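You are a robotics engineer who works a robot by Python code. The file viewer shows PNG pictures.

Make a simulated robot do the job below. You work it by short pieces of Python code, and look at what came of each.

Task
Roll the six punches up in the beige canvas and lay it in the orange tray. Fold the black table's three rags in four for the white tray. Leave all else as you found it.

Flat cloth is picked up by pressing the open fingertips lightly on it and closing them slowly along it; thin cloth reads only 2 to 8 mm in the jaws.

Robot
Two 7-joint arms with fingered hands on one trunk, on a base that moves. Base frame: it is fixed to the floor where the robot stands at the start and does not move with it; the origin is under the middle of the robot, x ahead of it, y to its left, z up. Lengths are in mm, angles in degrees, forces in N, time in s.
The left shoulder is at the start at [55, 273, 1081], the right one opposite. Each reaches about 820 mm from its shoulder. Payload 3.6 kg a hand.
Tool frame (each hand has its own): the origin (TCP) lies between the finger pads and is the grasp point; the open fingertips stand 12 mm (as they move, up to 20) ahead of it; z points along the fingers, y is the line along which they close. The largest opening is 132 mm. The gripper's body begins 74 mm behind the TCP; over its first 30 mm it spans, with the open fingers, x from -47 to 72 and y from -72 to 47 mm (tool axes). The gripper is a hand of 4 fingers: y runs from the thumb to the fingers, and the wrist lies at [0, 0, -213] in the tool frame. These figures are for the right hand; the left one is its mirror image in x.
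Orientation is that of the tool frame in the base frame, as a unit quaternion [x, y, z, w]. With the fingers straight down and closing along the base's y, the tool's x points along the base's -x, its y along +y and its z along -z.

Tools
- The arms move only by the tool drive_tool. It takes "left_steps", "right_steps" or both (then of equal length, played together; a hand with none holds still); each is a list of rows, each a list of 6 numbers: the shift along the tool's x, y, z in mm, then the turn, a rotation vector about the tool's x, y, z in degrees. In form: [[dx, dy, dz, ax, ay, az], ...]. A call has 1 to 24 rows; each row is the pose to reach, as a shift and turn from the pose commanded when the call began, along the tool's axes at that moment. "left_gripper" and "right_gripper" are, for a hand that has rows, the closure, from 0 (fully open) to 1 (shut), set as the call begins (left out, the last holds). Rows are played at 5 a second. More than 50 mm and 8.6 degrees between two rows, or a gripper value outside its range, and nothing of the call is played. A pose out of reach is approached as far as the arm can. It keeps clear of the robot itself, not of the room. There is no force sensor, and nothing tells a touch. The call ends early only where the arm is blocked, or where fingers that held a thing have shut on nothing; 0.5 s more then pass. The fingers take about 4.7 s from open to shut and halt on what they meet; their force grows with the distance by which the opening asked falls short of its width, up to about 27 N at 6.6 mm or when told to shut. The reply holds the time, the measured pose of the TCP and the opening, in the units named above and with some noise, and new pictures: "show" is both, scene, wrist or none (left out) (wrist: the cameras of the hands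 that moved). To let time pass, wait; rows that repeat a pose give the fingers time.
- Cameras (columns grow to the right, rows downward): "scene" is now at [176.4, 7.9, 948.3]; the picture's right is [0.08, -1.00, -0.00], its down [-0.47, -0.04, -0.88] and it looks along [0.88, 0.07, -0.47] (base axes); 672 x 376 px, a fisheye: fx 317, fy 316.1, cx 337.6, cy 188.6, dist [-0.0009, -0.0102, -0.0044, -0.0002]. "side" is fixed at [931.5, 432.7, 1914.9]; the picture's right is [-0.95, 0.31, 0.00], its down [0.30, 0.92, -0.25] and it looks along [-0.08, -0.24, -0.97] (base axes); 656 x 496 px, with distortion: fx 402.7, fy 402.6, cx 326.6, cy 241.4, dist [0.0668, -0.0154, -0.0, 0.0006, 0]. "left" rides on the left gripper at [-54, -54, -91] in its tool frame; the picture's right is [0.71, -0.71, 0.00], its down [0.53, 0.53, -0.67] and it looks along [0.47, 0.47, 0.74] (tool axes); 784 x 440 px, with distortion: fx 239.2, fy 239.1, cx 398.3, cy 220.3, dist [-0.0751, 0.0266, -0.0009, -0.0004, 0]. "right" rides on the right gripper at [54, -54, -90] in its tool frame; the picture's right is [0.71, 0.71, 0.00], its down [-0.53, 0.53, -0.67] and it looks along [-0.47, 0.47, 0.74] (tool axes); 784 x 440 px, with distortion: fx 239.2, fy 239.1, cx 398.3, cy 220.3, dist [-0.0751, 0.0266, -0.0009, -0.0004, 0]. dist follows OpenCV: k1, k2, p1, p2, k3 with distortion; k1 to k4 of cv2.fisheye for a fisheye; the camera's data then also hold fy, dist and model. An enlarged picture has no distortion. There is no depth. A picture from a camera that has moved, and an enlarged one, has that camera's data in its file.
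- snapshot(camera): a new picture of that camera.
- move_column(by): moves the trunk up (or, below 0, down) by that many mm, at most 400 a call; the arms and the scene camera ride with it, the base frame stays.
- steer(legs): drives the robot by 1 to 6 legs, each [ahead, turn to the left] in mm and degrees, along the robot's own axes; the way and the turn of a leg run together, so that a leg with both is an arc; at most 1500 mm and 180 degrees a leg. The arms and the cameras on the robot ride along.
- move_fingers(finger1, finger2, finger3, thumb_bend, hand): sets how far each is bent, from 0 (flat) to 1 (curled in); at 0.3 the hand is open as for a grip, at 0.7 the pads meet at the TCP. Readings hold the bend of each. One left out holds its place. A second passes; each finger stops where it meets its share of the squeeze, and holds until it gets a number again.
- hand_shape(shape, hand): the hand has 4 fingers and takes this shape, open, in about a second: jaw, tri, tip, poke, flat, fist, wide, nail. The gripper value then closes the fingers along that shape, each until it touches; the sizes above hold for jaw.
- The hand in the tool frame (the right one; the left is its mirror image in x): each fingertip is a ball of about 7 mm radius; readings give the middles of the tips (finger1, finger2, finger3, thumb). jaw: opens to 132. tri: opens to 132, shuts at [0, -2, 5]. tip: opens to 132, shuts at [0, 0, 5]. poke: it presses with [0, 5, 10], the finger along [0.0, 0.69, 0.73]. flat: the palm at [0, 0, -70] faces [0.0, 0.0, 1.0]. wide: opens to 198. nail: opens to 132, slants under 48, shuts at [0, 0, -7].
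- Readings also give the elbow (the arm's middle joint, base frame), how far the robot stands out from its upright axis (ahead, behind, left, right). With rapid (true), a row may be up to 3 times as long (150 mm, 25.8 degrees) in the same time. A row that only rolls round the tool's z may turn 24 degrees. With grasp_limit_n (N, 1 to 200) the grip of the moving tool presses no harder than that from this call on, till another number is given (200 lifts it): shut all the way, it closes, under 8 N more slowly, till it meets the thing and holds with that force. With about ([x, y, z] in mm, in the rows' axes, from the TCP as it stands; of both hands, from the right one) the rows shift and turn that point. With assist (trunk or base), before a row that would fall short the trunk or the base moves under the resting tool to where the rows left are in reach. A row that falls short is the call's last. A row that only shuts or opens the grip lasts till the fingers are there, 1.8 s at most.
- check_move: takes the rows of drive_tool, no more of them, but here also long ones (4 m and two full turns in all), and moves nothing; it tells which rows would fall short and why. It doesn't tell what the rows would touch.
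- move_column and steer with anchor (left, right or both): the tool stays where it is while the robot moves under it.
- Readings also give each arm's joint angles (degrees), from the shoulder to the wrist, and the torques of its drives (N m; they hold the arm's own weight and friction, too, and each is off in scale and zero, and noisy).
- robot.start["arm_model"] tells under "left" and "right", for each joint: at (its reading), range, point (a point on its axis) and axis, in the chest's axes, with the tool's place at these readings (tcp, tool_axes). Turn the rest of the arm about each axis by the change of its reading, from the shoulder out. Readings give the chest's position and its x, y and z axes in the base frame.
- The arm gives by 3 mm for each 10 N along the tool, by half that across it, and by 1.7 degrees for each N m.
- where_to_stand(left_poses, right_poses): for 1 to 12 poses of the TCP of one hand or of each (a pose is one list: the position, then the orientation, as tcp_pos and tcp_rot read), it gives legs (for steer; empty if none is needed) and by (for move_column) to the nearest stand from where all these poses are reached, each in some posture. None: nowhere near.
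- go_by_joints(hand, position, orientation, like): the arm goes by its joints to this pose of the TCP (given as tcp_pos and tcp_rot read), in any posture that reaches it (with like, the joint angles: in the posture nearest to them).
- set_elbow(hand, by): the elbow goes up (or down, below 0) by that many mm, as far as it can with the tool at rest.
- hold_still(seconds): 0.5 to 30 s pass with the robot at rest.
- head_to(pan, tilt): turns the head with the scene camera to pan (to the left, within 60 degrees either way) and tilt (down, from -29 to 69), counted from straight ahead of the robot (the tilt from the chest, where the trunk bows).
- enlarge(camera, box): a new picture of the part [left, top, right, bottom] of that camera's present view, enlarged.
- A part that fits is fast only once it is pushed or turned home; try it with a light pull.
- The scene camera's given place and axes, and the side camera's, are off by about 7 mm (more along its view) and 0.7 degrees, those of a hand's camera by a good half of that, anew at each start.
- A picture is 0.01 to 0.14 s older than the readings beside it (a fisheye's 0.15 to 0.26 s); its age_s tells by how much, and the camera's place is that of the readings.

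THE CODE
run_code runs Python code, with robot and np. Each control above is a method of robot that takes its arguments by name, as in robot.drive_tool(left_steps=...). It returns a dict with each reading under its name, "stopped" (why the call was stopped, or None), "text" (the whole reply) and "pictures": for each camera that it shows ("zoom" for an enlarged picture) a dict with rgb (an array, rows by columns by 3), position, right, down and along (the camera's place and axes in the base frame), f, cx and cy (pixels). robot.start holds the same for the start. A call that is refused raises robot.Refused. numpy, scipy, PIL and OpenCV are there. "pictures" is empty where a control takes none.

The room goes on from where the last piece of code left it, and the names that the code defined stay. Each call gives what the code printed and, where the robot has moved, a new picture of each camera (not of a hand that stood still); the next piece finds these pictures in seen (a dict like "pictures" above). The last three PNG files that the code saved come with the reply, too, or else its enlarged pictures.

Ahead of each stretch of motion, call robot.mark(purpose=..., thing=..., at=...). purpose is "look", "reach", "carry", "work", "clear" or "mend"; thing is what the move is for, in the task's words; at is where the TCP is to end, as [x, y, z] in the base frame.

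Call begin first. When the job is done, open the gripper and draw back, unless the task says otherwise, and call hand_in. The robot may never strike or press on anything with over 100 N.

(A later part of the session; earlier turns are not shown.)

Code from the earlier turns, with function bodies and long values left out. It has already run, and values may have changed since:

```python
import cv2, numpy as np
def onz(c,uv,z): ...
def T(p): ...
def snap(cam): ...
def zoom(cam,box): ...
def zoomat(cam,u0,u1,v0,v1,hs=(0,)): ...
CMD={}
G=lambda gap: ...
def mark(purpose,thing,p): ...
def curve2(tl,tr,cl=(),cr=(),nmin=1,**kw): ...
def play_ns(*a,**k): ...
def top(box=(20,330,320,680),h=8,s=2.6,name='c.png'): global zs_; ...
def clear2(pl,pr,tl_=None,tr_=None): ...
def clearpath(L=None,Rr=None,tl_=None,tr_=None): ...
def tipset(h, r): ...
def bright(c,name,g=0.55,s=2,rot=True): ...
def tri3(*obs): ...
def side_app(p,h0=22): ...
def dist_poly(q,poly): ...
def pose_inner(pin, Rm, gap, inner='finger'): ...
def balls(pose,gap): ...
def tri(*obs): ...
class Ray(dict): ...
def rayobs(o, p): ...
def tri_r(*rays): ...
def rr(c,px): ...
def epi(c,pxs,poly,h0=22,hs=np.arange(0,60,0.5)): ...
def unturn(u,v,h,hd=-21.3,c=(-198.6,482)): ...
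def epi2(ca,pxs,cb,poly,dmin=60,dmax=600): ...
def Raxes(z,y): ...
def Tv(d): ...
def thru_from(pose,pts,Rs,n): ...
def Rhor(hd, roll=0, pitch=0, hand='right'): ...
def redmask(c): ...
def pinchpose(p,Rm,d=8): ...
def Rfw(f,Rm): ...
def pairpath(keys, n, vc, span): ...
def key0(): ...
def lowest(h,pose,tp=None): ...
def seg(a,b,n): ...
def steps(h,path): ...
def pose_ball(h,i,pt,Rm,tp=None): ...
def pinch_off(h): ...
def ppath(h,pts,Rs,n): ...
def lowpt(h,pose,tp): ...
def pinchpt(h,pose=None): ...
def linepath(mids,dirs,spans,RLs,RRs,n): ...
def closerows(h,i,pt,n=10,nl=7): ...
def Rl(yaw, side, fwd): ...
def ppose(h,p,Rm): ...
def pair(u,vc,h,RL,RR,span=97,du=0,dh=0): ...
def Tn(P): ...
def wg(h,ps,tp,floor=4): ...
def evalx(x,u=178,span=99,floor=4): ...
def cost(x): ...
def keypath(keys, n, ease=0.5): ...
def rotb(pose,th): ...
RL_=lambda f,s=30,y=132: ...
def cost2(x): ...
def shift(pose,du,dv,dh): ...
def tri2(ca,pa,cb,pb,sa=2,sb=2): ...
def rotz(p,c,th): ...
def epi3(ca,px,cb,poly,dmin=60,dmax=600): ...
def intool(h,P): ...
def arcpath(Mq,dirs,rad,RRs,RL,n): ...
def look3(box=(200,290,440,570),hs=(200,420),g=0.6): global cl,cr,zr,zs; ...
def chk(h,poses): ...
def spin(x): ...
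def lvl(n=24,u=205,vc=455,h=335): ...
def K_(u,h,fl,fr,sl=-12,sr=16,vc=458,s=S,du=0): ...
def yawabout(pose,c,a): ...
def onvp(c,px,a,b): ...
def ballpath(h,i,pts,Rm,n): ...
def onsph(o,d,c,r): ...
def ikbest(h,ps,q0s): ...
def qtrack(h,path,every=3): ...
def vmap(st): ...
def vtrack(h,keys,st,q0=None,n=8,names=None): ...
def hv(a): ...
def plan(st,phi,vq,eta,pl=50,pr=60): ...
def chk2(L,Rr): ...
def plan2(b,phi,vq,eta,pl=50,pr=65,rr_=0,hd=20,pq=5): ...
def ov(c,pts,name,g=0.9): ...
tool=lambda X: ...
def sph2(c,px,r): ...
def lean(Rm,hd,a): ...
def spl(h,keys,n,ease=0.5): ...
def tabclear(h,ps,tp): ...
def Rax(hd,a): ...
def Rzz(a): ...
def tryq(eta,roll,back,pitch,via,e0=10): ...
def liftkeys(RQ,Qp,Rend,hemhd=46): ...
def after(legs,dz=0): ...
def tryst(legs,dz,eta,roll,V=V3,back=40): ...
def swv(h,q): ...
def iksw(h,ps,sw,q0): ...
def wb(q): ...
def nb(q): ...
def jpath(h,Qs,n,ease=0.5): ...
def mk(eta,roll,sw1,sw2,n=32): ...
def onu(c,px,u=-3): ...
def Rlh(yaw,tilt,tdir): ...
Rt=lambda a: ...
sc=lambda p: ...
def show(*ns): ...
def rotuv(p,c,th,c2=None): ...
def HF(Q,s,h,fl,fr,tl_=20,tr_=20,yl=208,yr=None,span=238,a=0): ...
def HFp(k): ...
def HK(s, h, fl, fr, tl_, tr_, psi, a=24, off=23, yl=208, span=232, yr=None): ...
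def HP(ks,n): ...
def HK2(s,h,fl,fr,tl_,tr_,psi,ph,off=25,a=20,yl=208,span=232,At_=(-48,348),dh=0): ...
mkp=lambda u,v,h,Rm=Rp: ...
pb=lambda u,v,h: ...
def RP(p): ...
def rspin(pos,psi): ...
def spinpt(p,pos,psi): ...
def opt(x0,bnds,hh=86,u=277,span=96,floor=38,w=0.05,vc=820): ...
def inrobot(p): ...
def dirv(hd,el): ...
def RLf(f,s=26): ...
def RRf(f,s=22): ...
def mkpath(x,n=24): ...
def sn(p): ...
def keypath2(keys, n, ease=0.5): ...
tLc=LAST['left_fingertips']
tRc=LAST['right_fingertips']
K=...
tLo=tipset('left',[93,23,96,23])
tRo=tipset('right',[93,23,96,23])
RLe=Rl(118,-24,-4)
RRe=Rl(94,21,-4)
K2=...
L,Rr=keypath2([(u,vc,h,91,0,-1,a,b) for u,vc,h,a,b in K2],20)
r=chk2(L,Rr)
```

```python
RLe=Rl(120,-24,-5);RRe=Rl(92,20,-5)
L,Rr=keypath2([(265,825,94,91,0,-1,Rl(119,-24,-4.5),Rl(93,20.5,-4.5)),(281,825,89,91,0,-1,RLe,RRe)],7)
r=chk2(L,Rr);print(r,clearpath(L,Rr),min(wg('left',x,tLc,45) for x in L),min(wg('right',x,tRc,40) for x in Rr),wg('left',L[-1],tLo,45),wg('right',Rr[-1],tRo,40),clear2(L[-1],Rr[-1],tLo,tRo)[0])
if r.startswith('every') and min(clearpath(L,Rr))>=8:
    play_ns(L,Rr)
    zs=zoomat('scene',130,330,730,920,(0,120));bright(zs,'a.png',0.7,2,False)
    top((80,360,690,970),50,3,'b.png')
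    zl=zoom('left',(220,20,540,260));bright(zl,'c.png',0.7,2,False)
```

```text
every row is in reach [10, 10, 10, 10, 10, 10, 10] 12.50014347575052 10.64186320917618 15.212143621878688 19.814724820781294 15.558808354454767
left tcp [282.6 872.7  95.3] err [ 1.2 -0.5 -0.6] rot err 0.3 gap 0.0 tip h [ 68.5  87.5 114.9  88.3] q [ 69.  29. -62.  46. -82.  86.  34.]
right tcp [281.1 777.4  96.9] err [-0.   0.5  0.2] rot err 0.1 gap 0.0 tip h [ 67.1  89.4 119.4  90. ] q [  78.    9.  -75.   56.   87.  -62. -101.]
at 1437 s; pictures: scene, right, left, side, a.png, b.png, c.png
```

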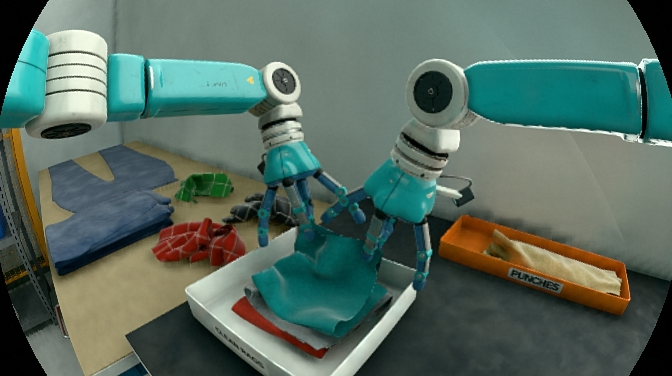

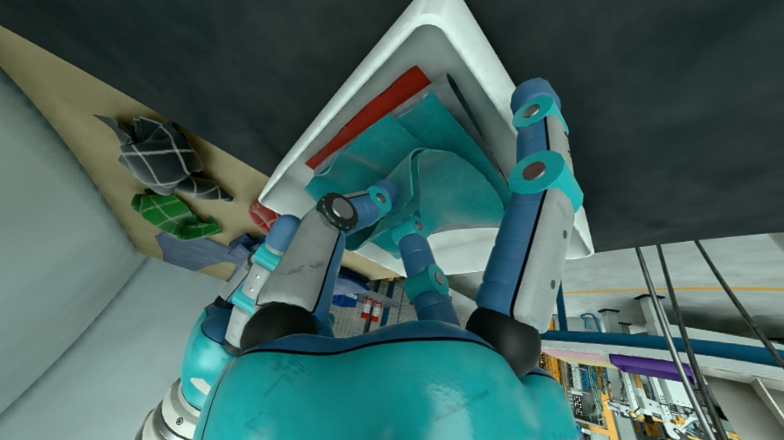

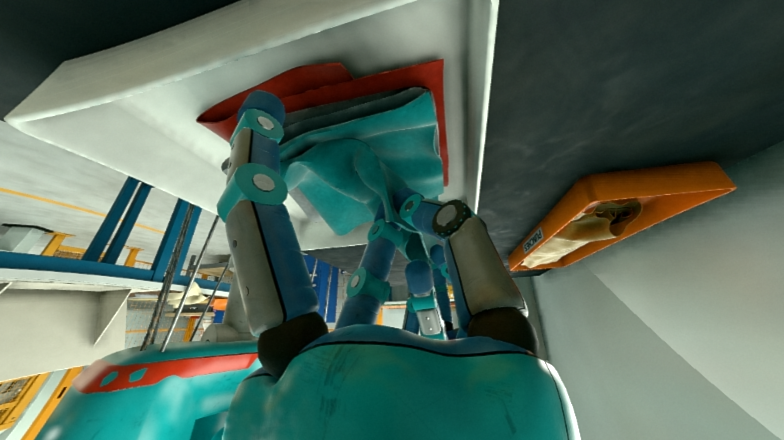

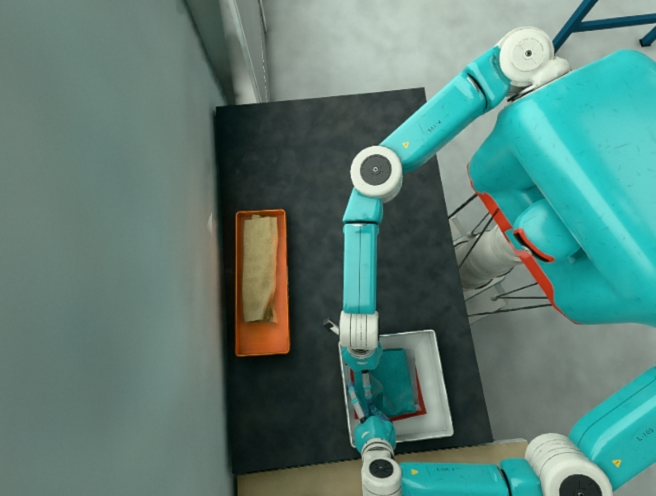

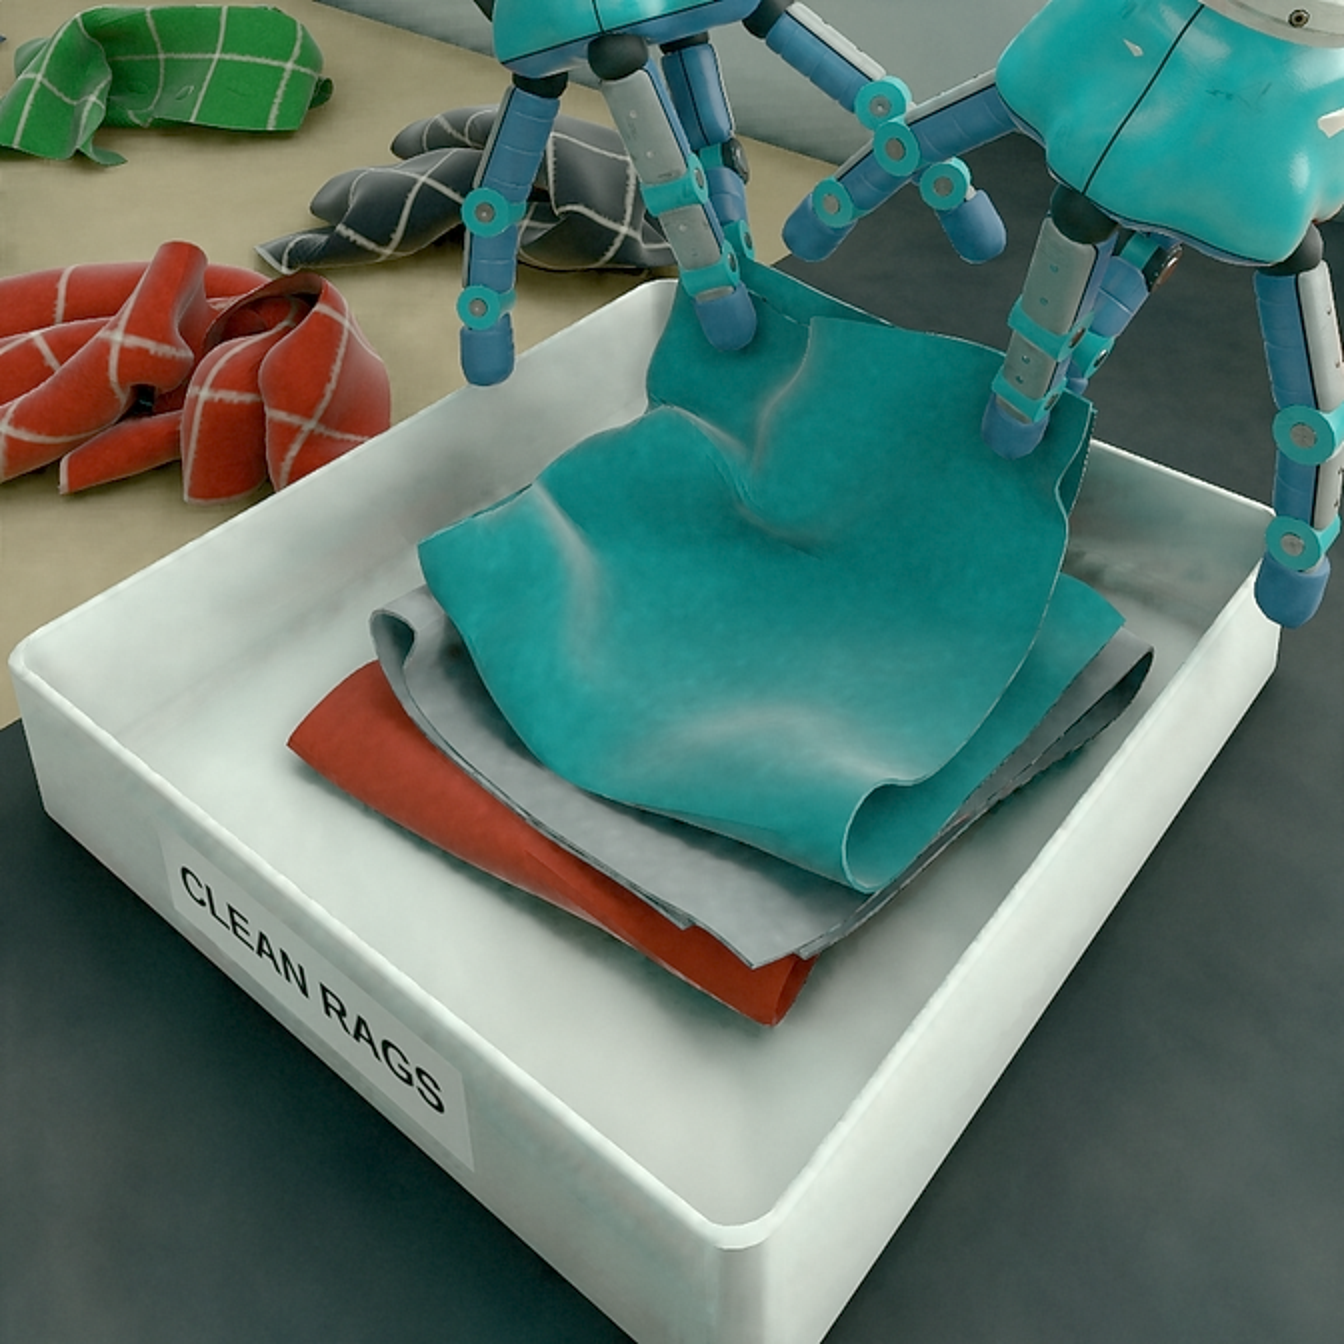

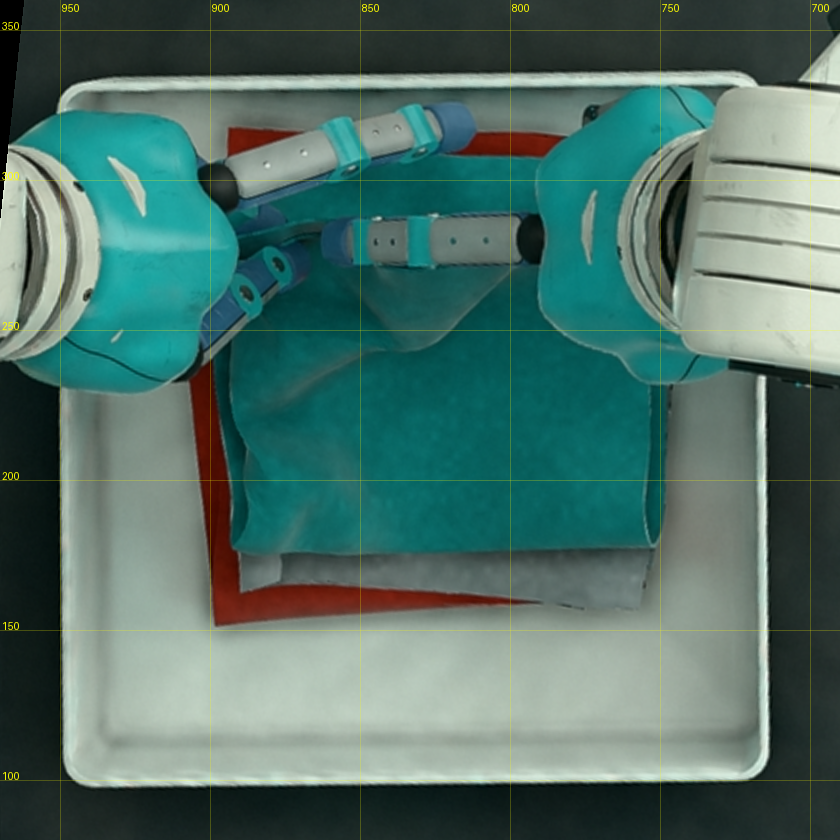

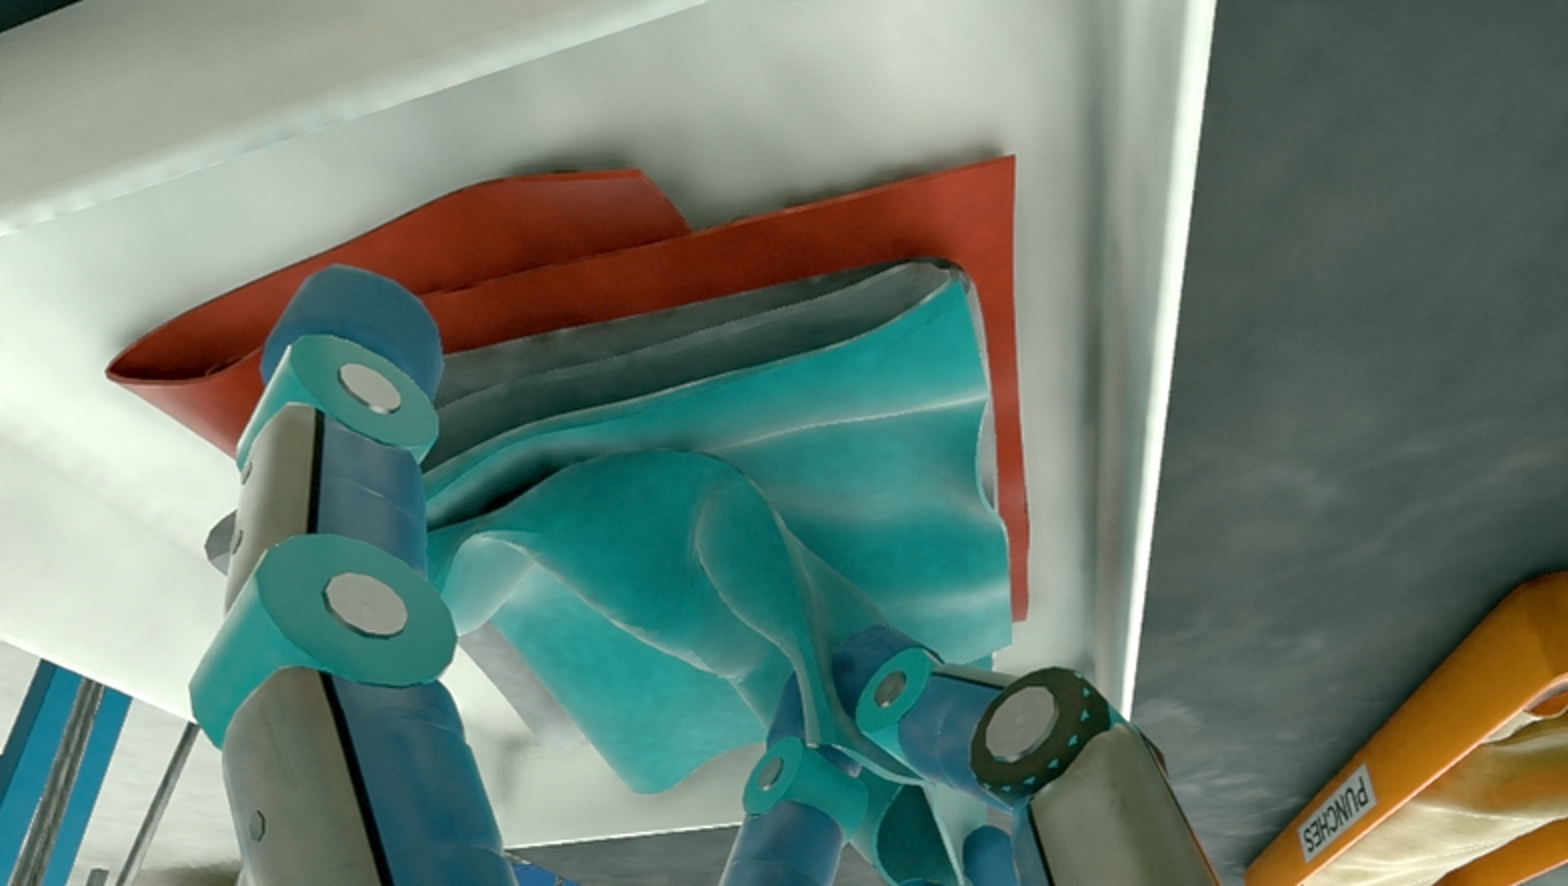

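```python
pl,pr=CMD['left'],CMD['right']
offs=[(0,0,0)]*4+[(2,0,2),(5,0,6),(9,1,13),(13,2,23),(16,4,36),(17,8,54),(14,15,78),(6,26,104),(-6,40,128),(-16,52,145),(-22,58,153)]
L=[shift(pl,a,b,c) for a,b,c in offs];Rr=[shift(pr,a,-b*1.5,c) for a,b,c in offs]
r=chk2(L[4:],Rr[4:]);print(r,clearpath(L,Rr,tLo,tRo))
if r.startswith('every'):
    mark('clear','teal rag',Rr[-1][0]);play_ns(L,Rr,gl=G(32),gr=G(32))
    zs=zoomat('scene',130,330,730,920,(0,90));bright(zs,'a.png',0.7,2,False)
    top((80,360,690,970),45,3,'b.png')
```

```text
every row is in reach [15, 15, 15, 15, 15, 15, 16, 16, 18, 20, 25, 33, 48, 69, 82]
left tcp [259.6 931.1 249. ] err [ 0.2 -0.1  0.1] rot err 0.3 gap 32.4 tip h [227.6 250.6 287.6 238.8] q [ 78.  43. -57.  54. -76. 100.  38.]
right tcp [259.4 689.  250.5] err [ 0.2 -0.9  0.8] rot err 0.1 gap 31.2 tip h [224.9 247.2 293.7 244.1] q [ 87.  33. -69.  91.  94. -73. -84.]
at 1441 s; pictures: scene, right, left, side, a.png, b.png
```

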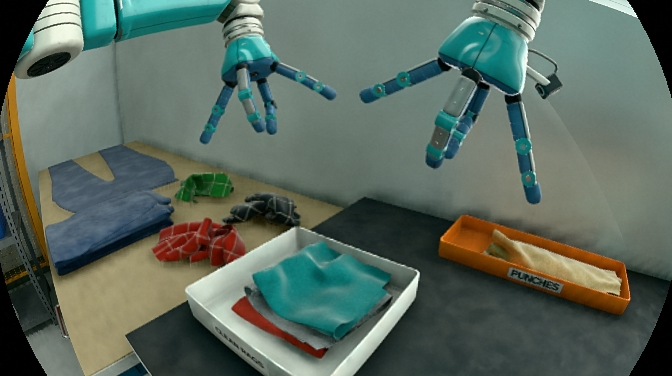

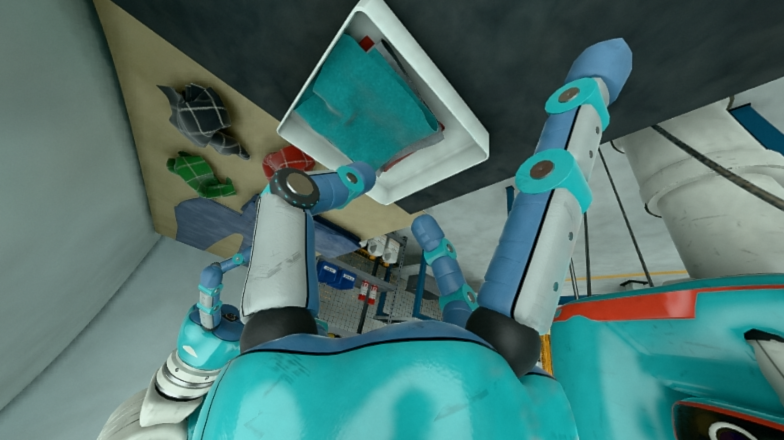

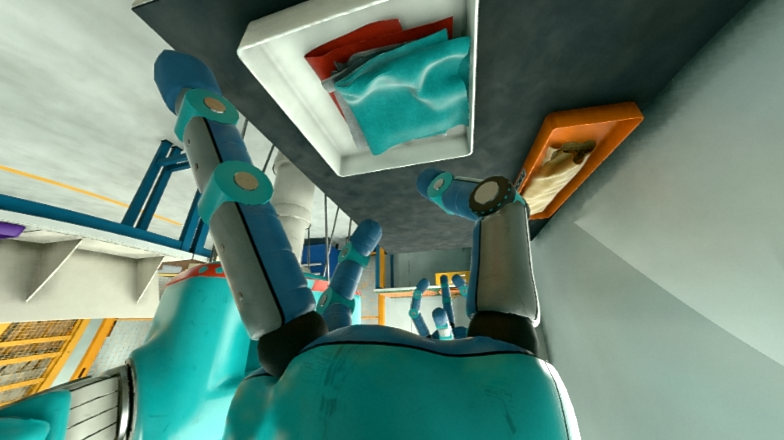

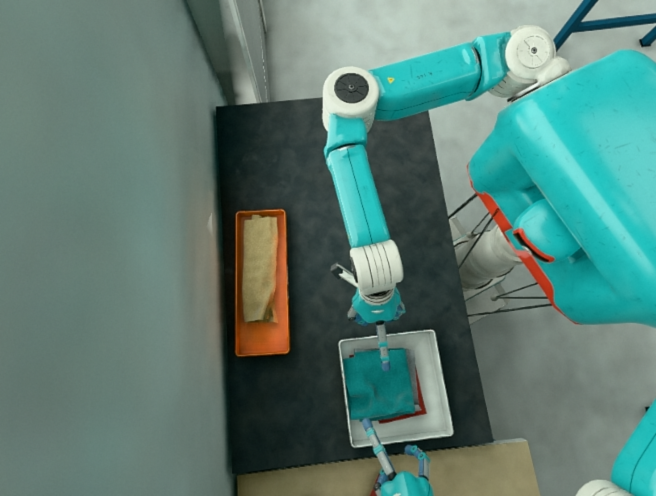

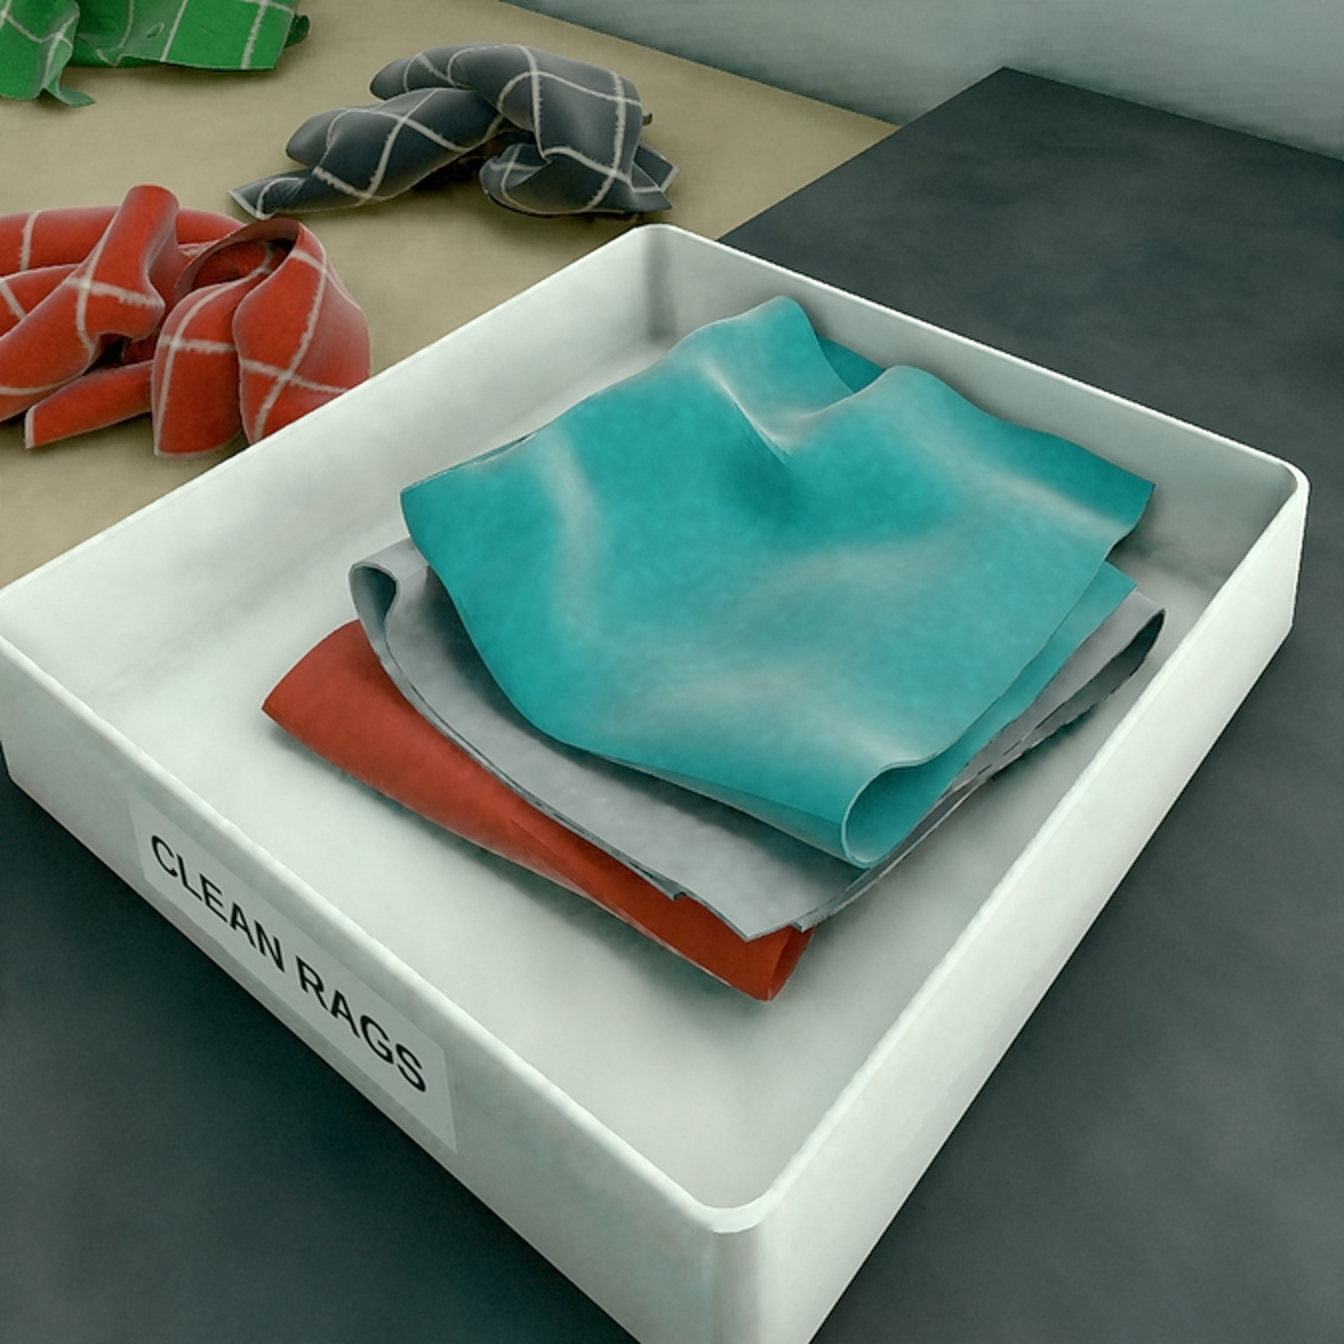

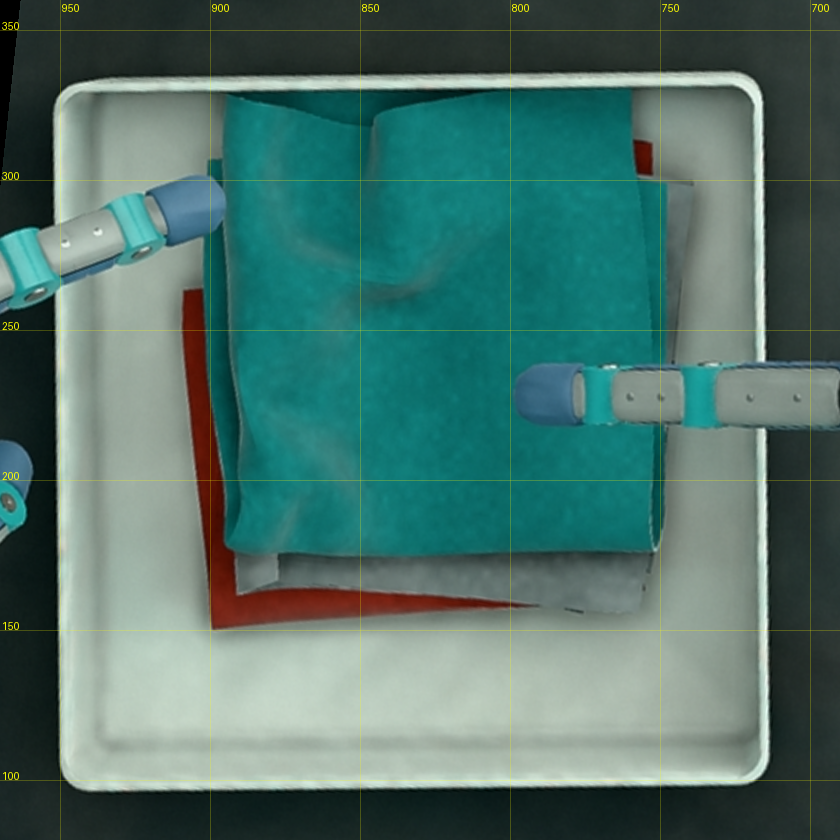

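```python
zl=zoom('left',(290,0,500,175));bright(zl,'a.png',0.75,2,False)
zs=zoom('scene',[425,200,645,325]);bright(zs,'b.png',0.75,2,False)
from PIL import Image
a=robot.start['pictures']['side']['rgb'];b=snap('side')['rgb']
Image.fromarray(np.hstack([a,b]).astype(np.uint8)).resize((2*656*3//2,496*3//2),Image.LANCZOS).save('c.png')
```

```text
at 1441 s; pictures: a.png, b.png, c.png
```

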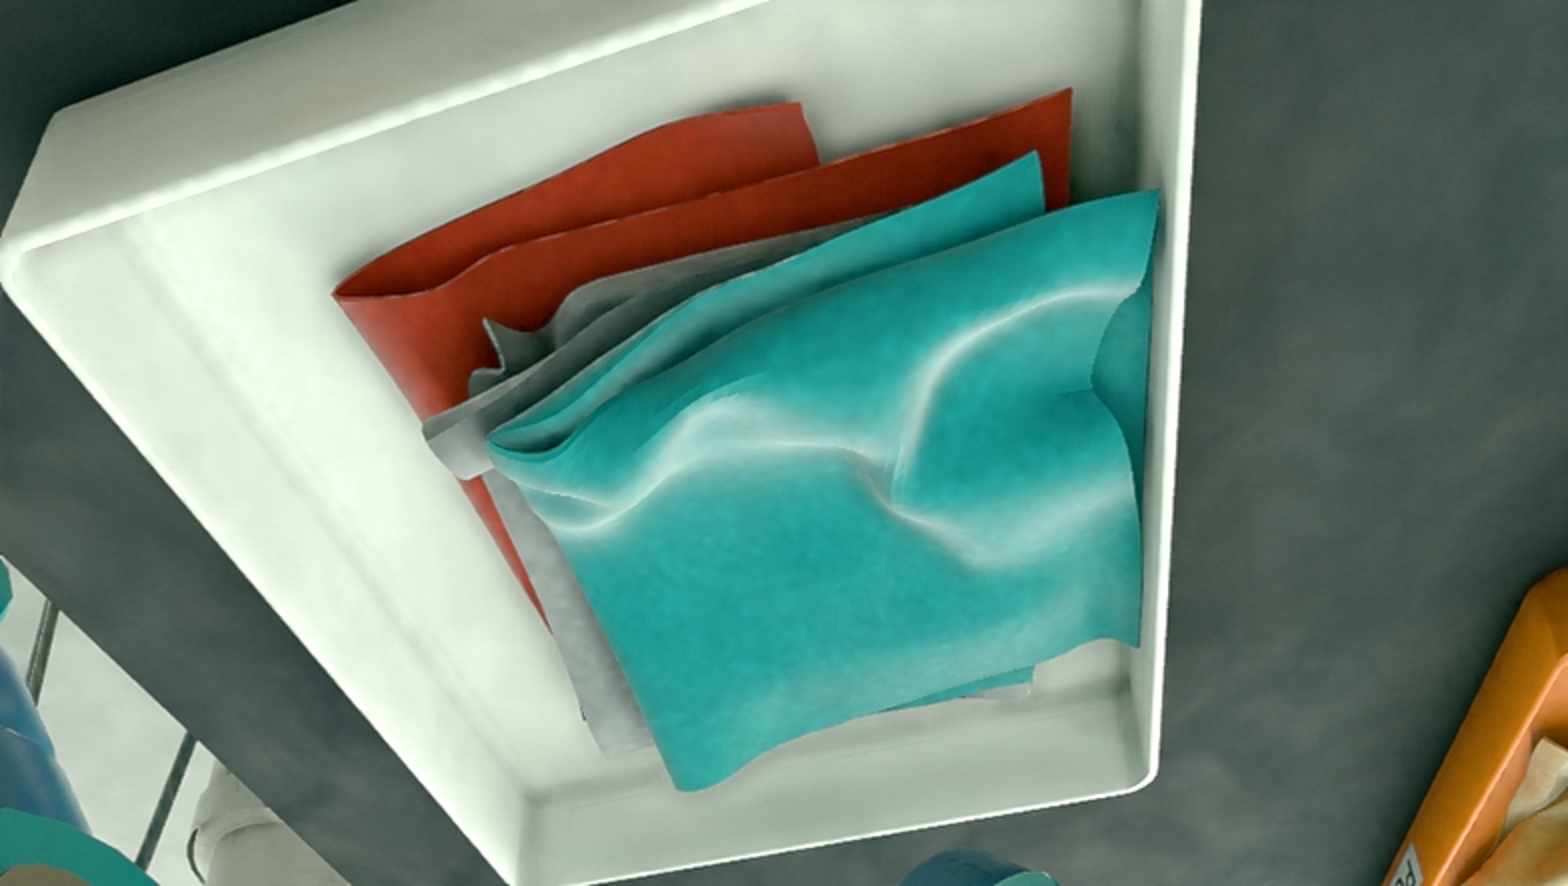

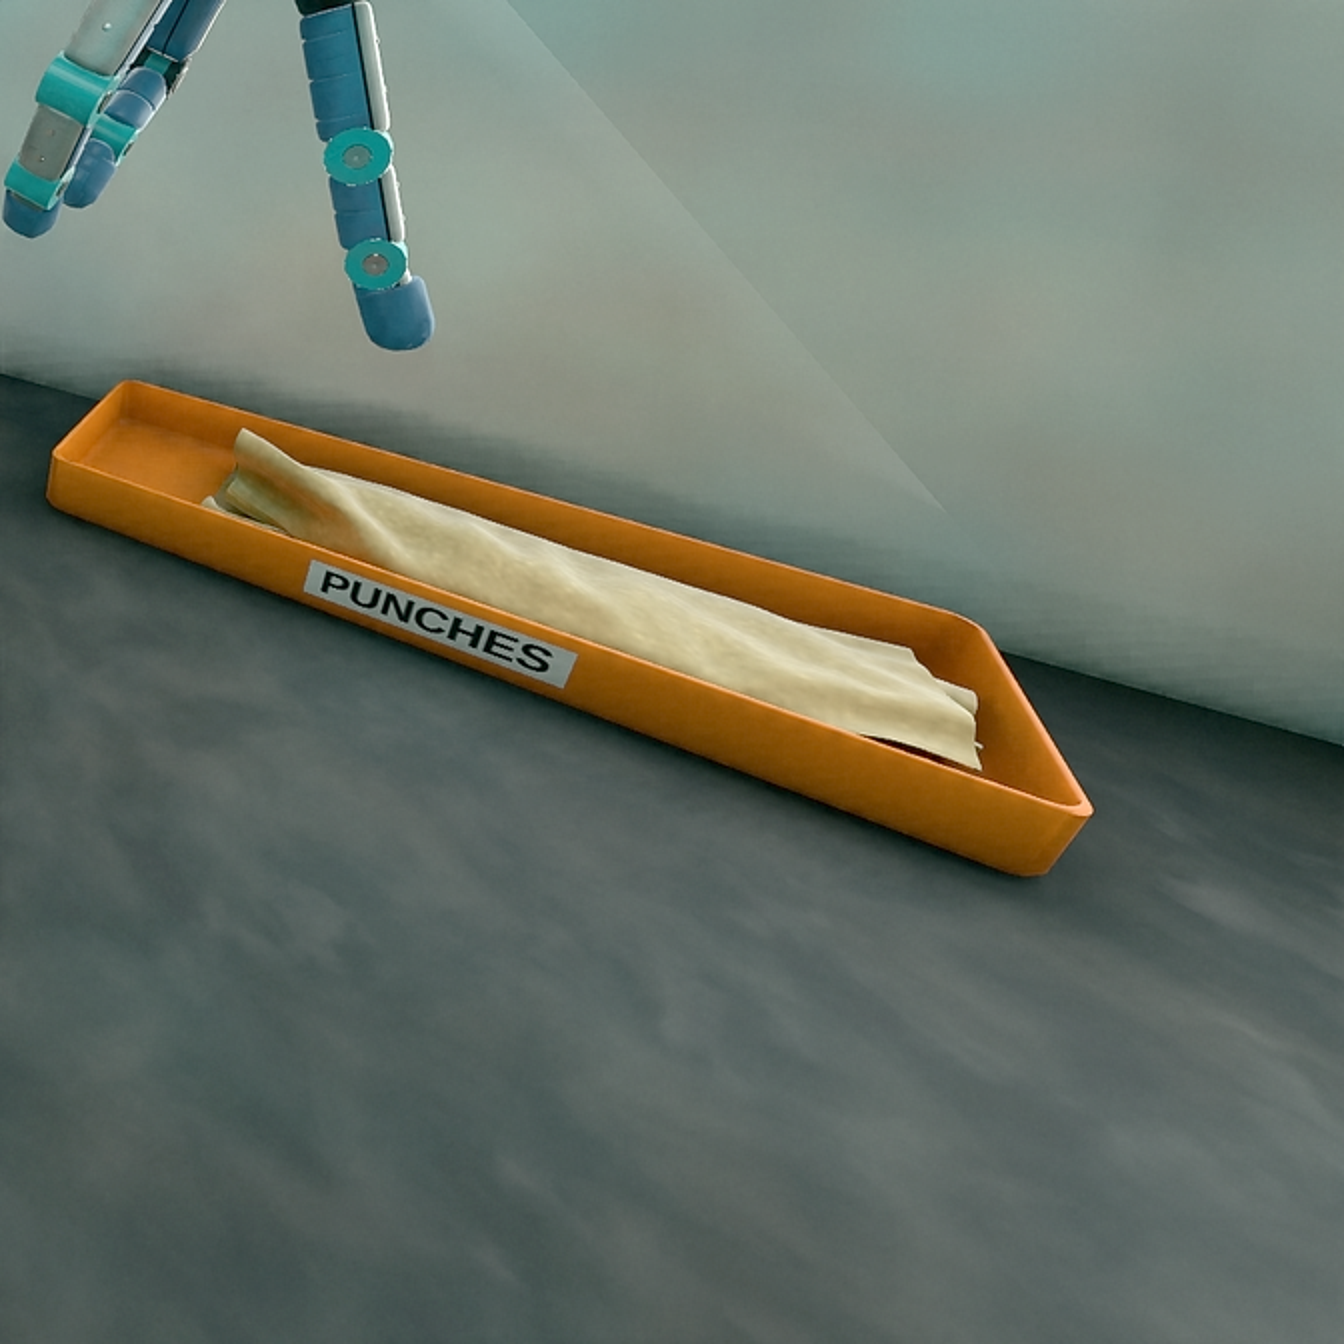

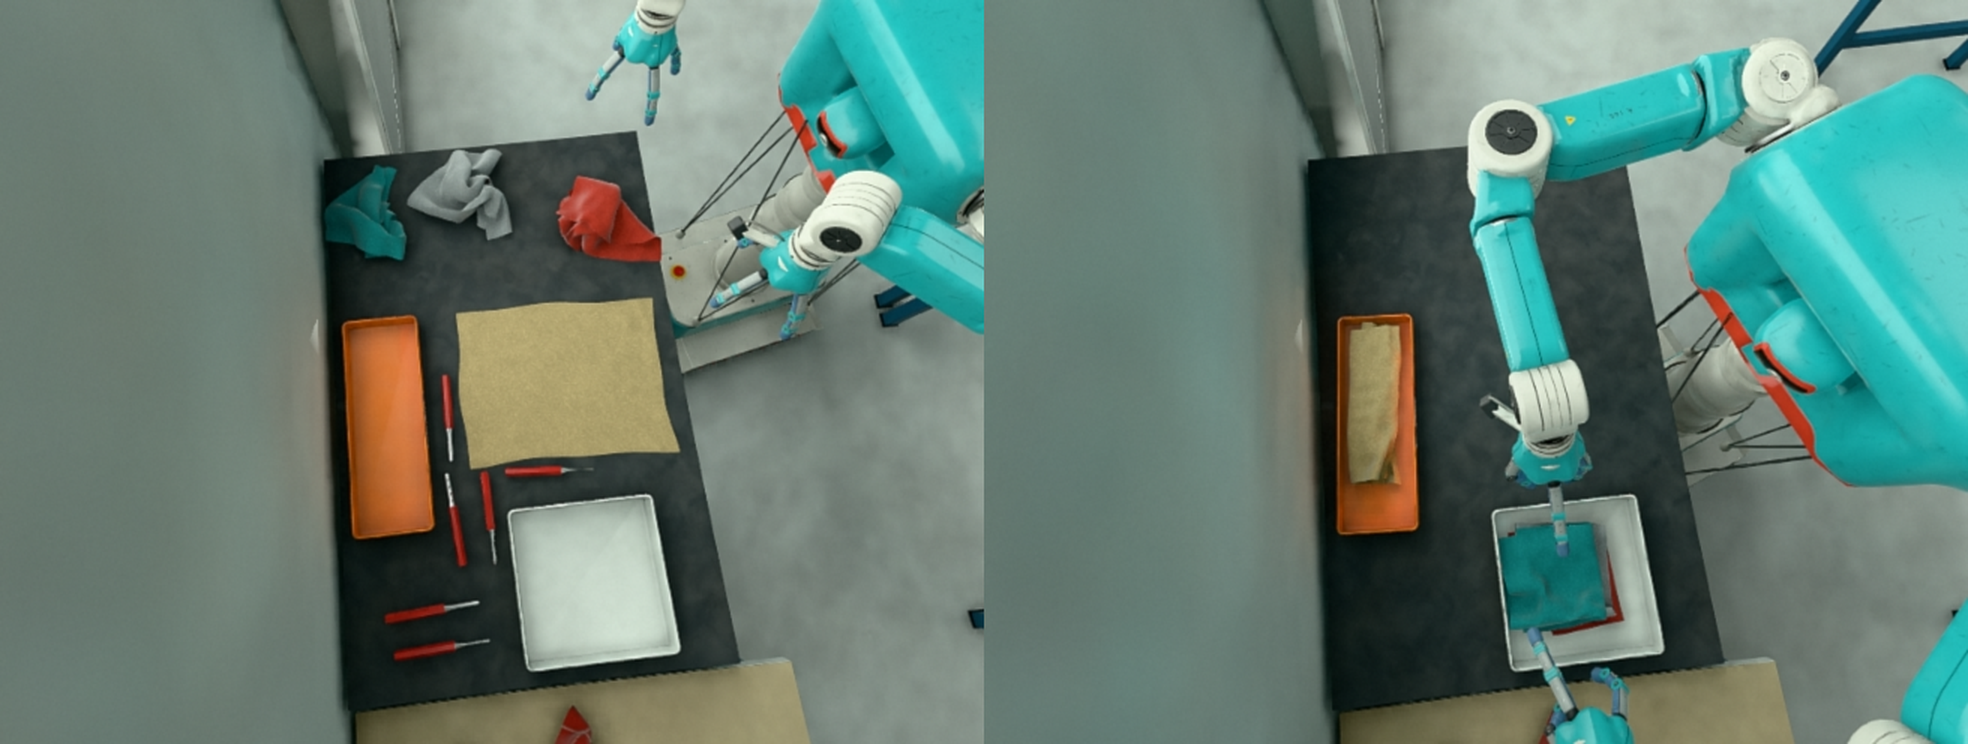

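```python
c0=robot.start['pictures']['side'];print(list(c0.keys()))
cn=snap('side')
for px in [(585,203),(590,215),(650,413)]:
    print(px,T(onz(cn,px,0)).round(0))
for px in [(560,48),(645,42)]: print('now',px,T(onz(cn,px,0)).round(0))
Image.fromarray(c0['rgb'][150:260,540:656].astype(np.uint8)).resize((116*7,110*7),Image.LANCZOS).save('a.png')
tl=shift(CMD['left'],-120,-35,25);tr=shift(CMD['right'],-110,-130,25)
L,Rr=curve2(tl,tr,nmin=9);print(chk2(L,Rr),clearpath(L,Rr,tipset('left',[97,73,97,73]),tipset('right',[97,73,97,73])))
```

```text
['position', 'right', 'down', 'along', 'f', 'cx', 'cy', 'fy', 'dist', 'model', 'age_s', 'rgb']
(585, 203) [-973.  182. -846.]
(590, 215) [-981.  245. -846.]
(650, 413) [-985. 1137. -846.]
now (560, 48) [-1057.  -694.  -846.]
now (645, 42) [-1502.  -672.  -846.]
every row is in reach [88, 97, 106, 116, 127, 137, 147, 156, 165]
at 1441 s; pictures: scene, side, a.png
```

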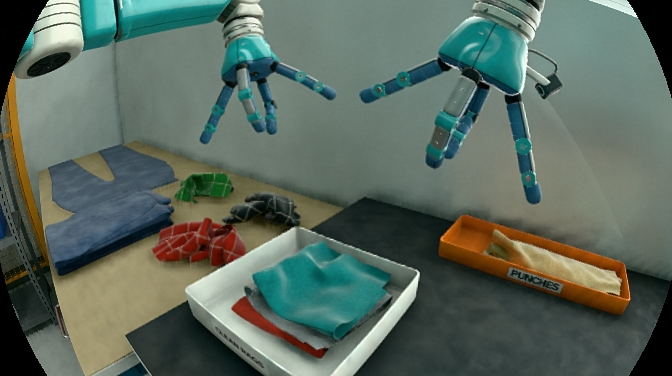

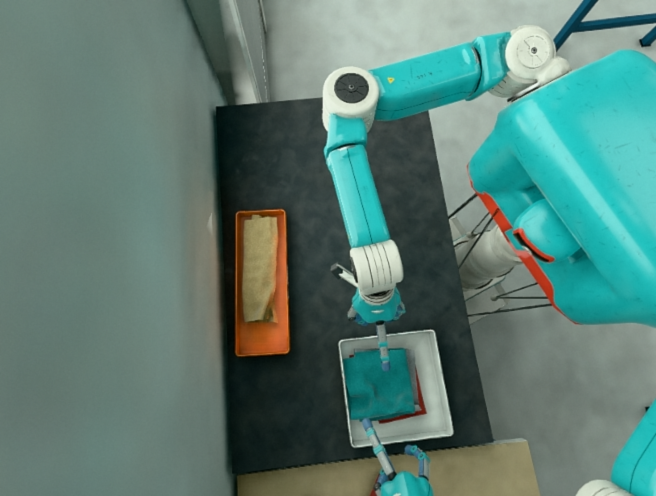

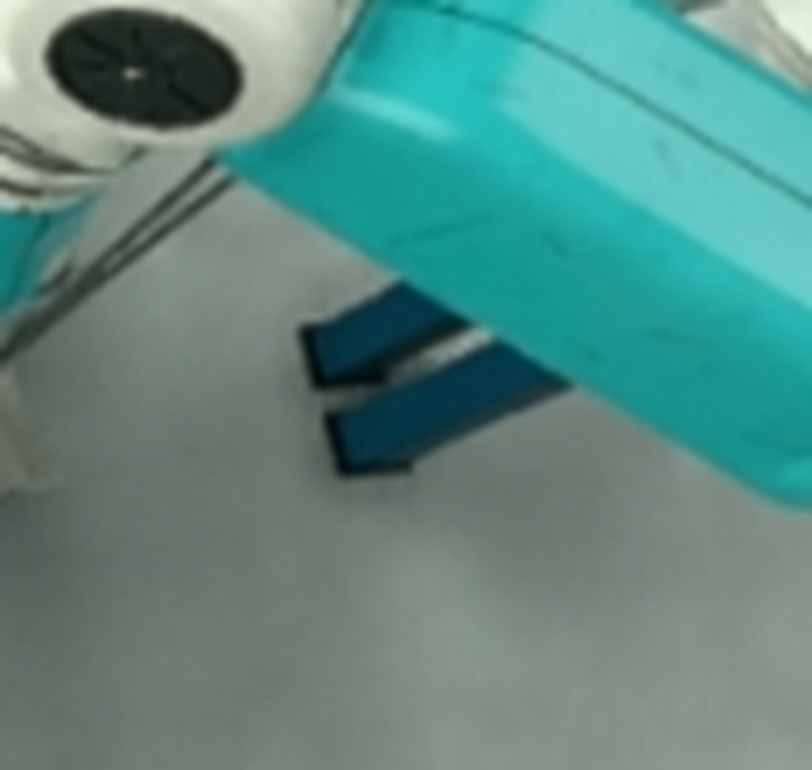

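```python
mark('clear','white tray',Rr[-1][0]);play_ns(L,Rr,gl=0,gr=0)
top((60,620,330,990),35,1.6,'a.png')
zs=zoom('scene',[120,150,660,376]);bright(zs,'b.png',0.8,2,False)
```

```text
left tcp [139.7 895.6 273.6] err [ 0.3 -0.7 -0.3] rot err 0.3 gap 130.4 tip h [252.2 288.7 312.2 249.3] q [ 67.  63. -49.  97. -68.  96.  59.]
right tcp [150.  559.2 275.3] err [ 0.8 -0.8  0.6] rot err 0.1 gap 131.2 tip h [249.6 276.3 318.6 265.6] q [ 85.  53. -64. 133.  94. -72. -61.]
at 1444 s; pictures: scene, right, left, side, a.png, b.png
```

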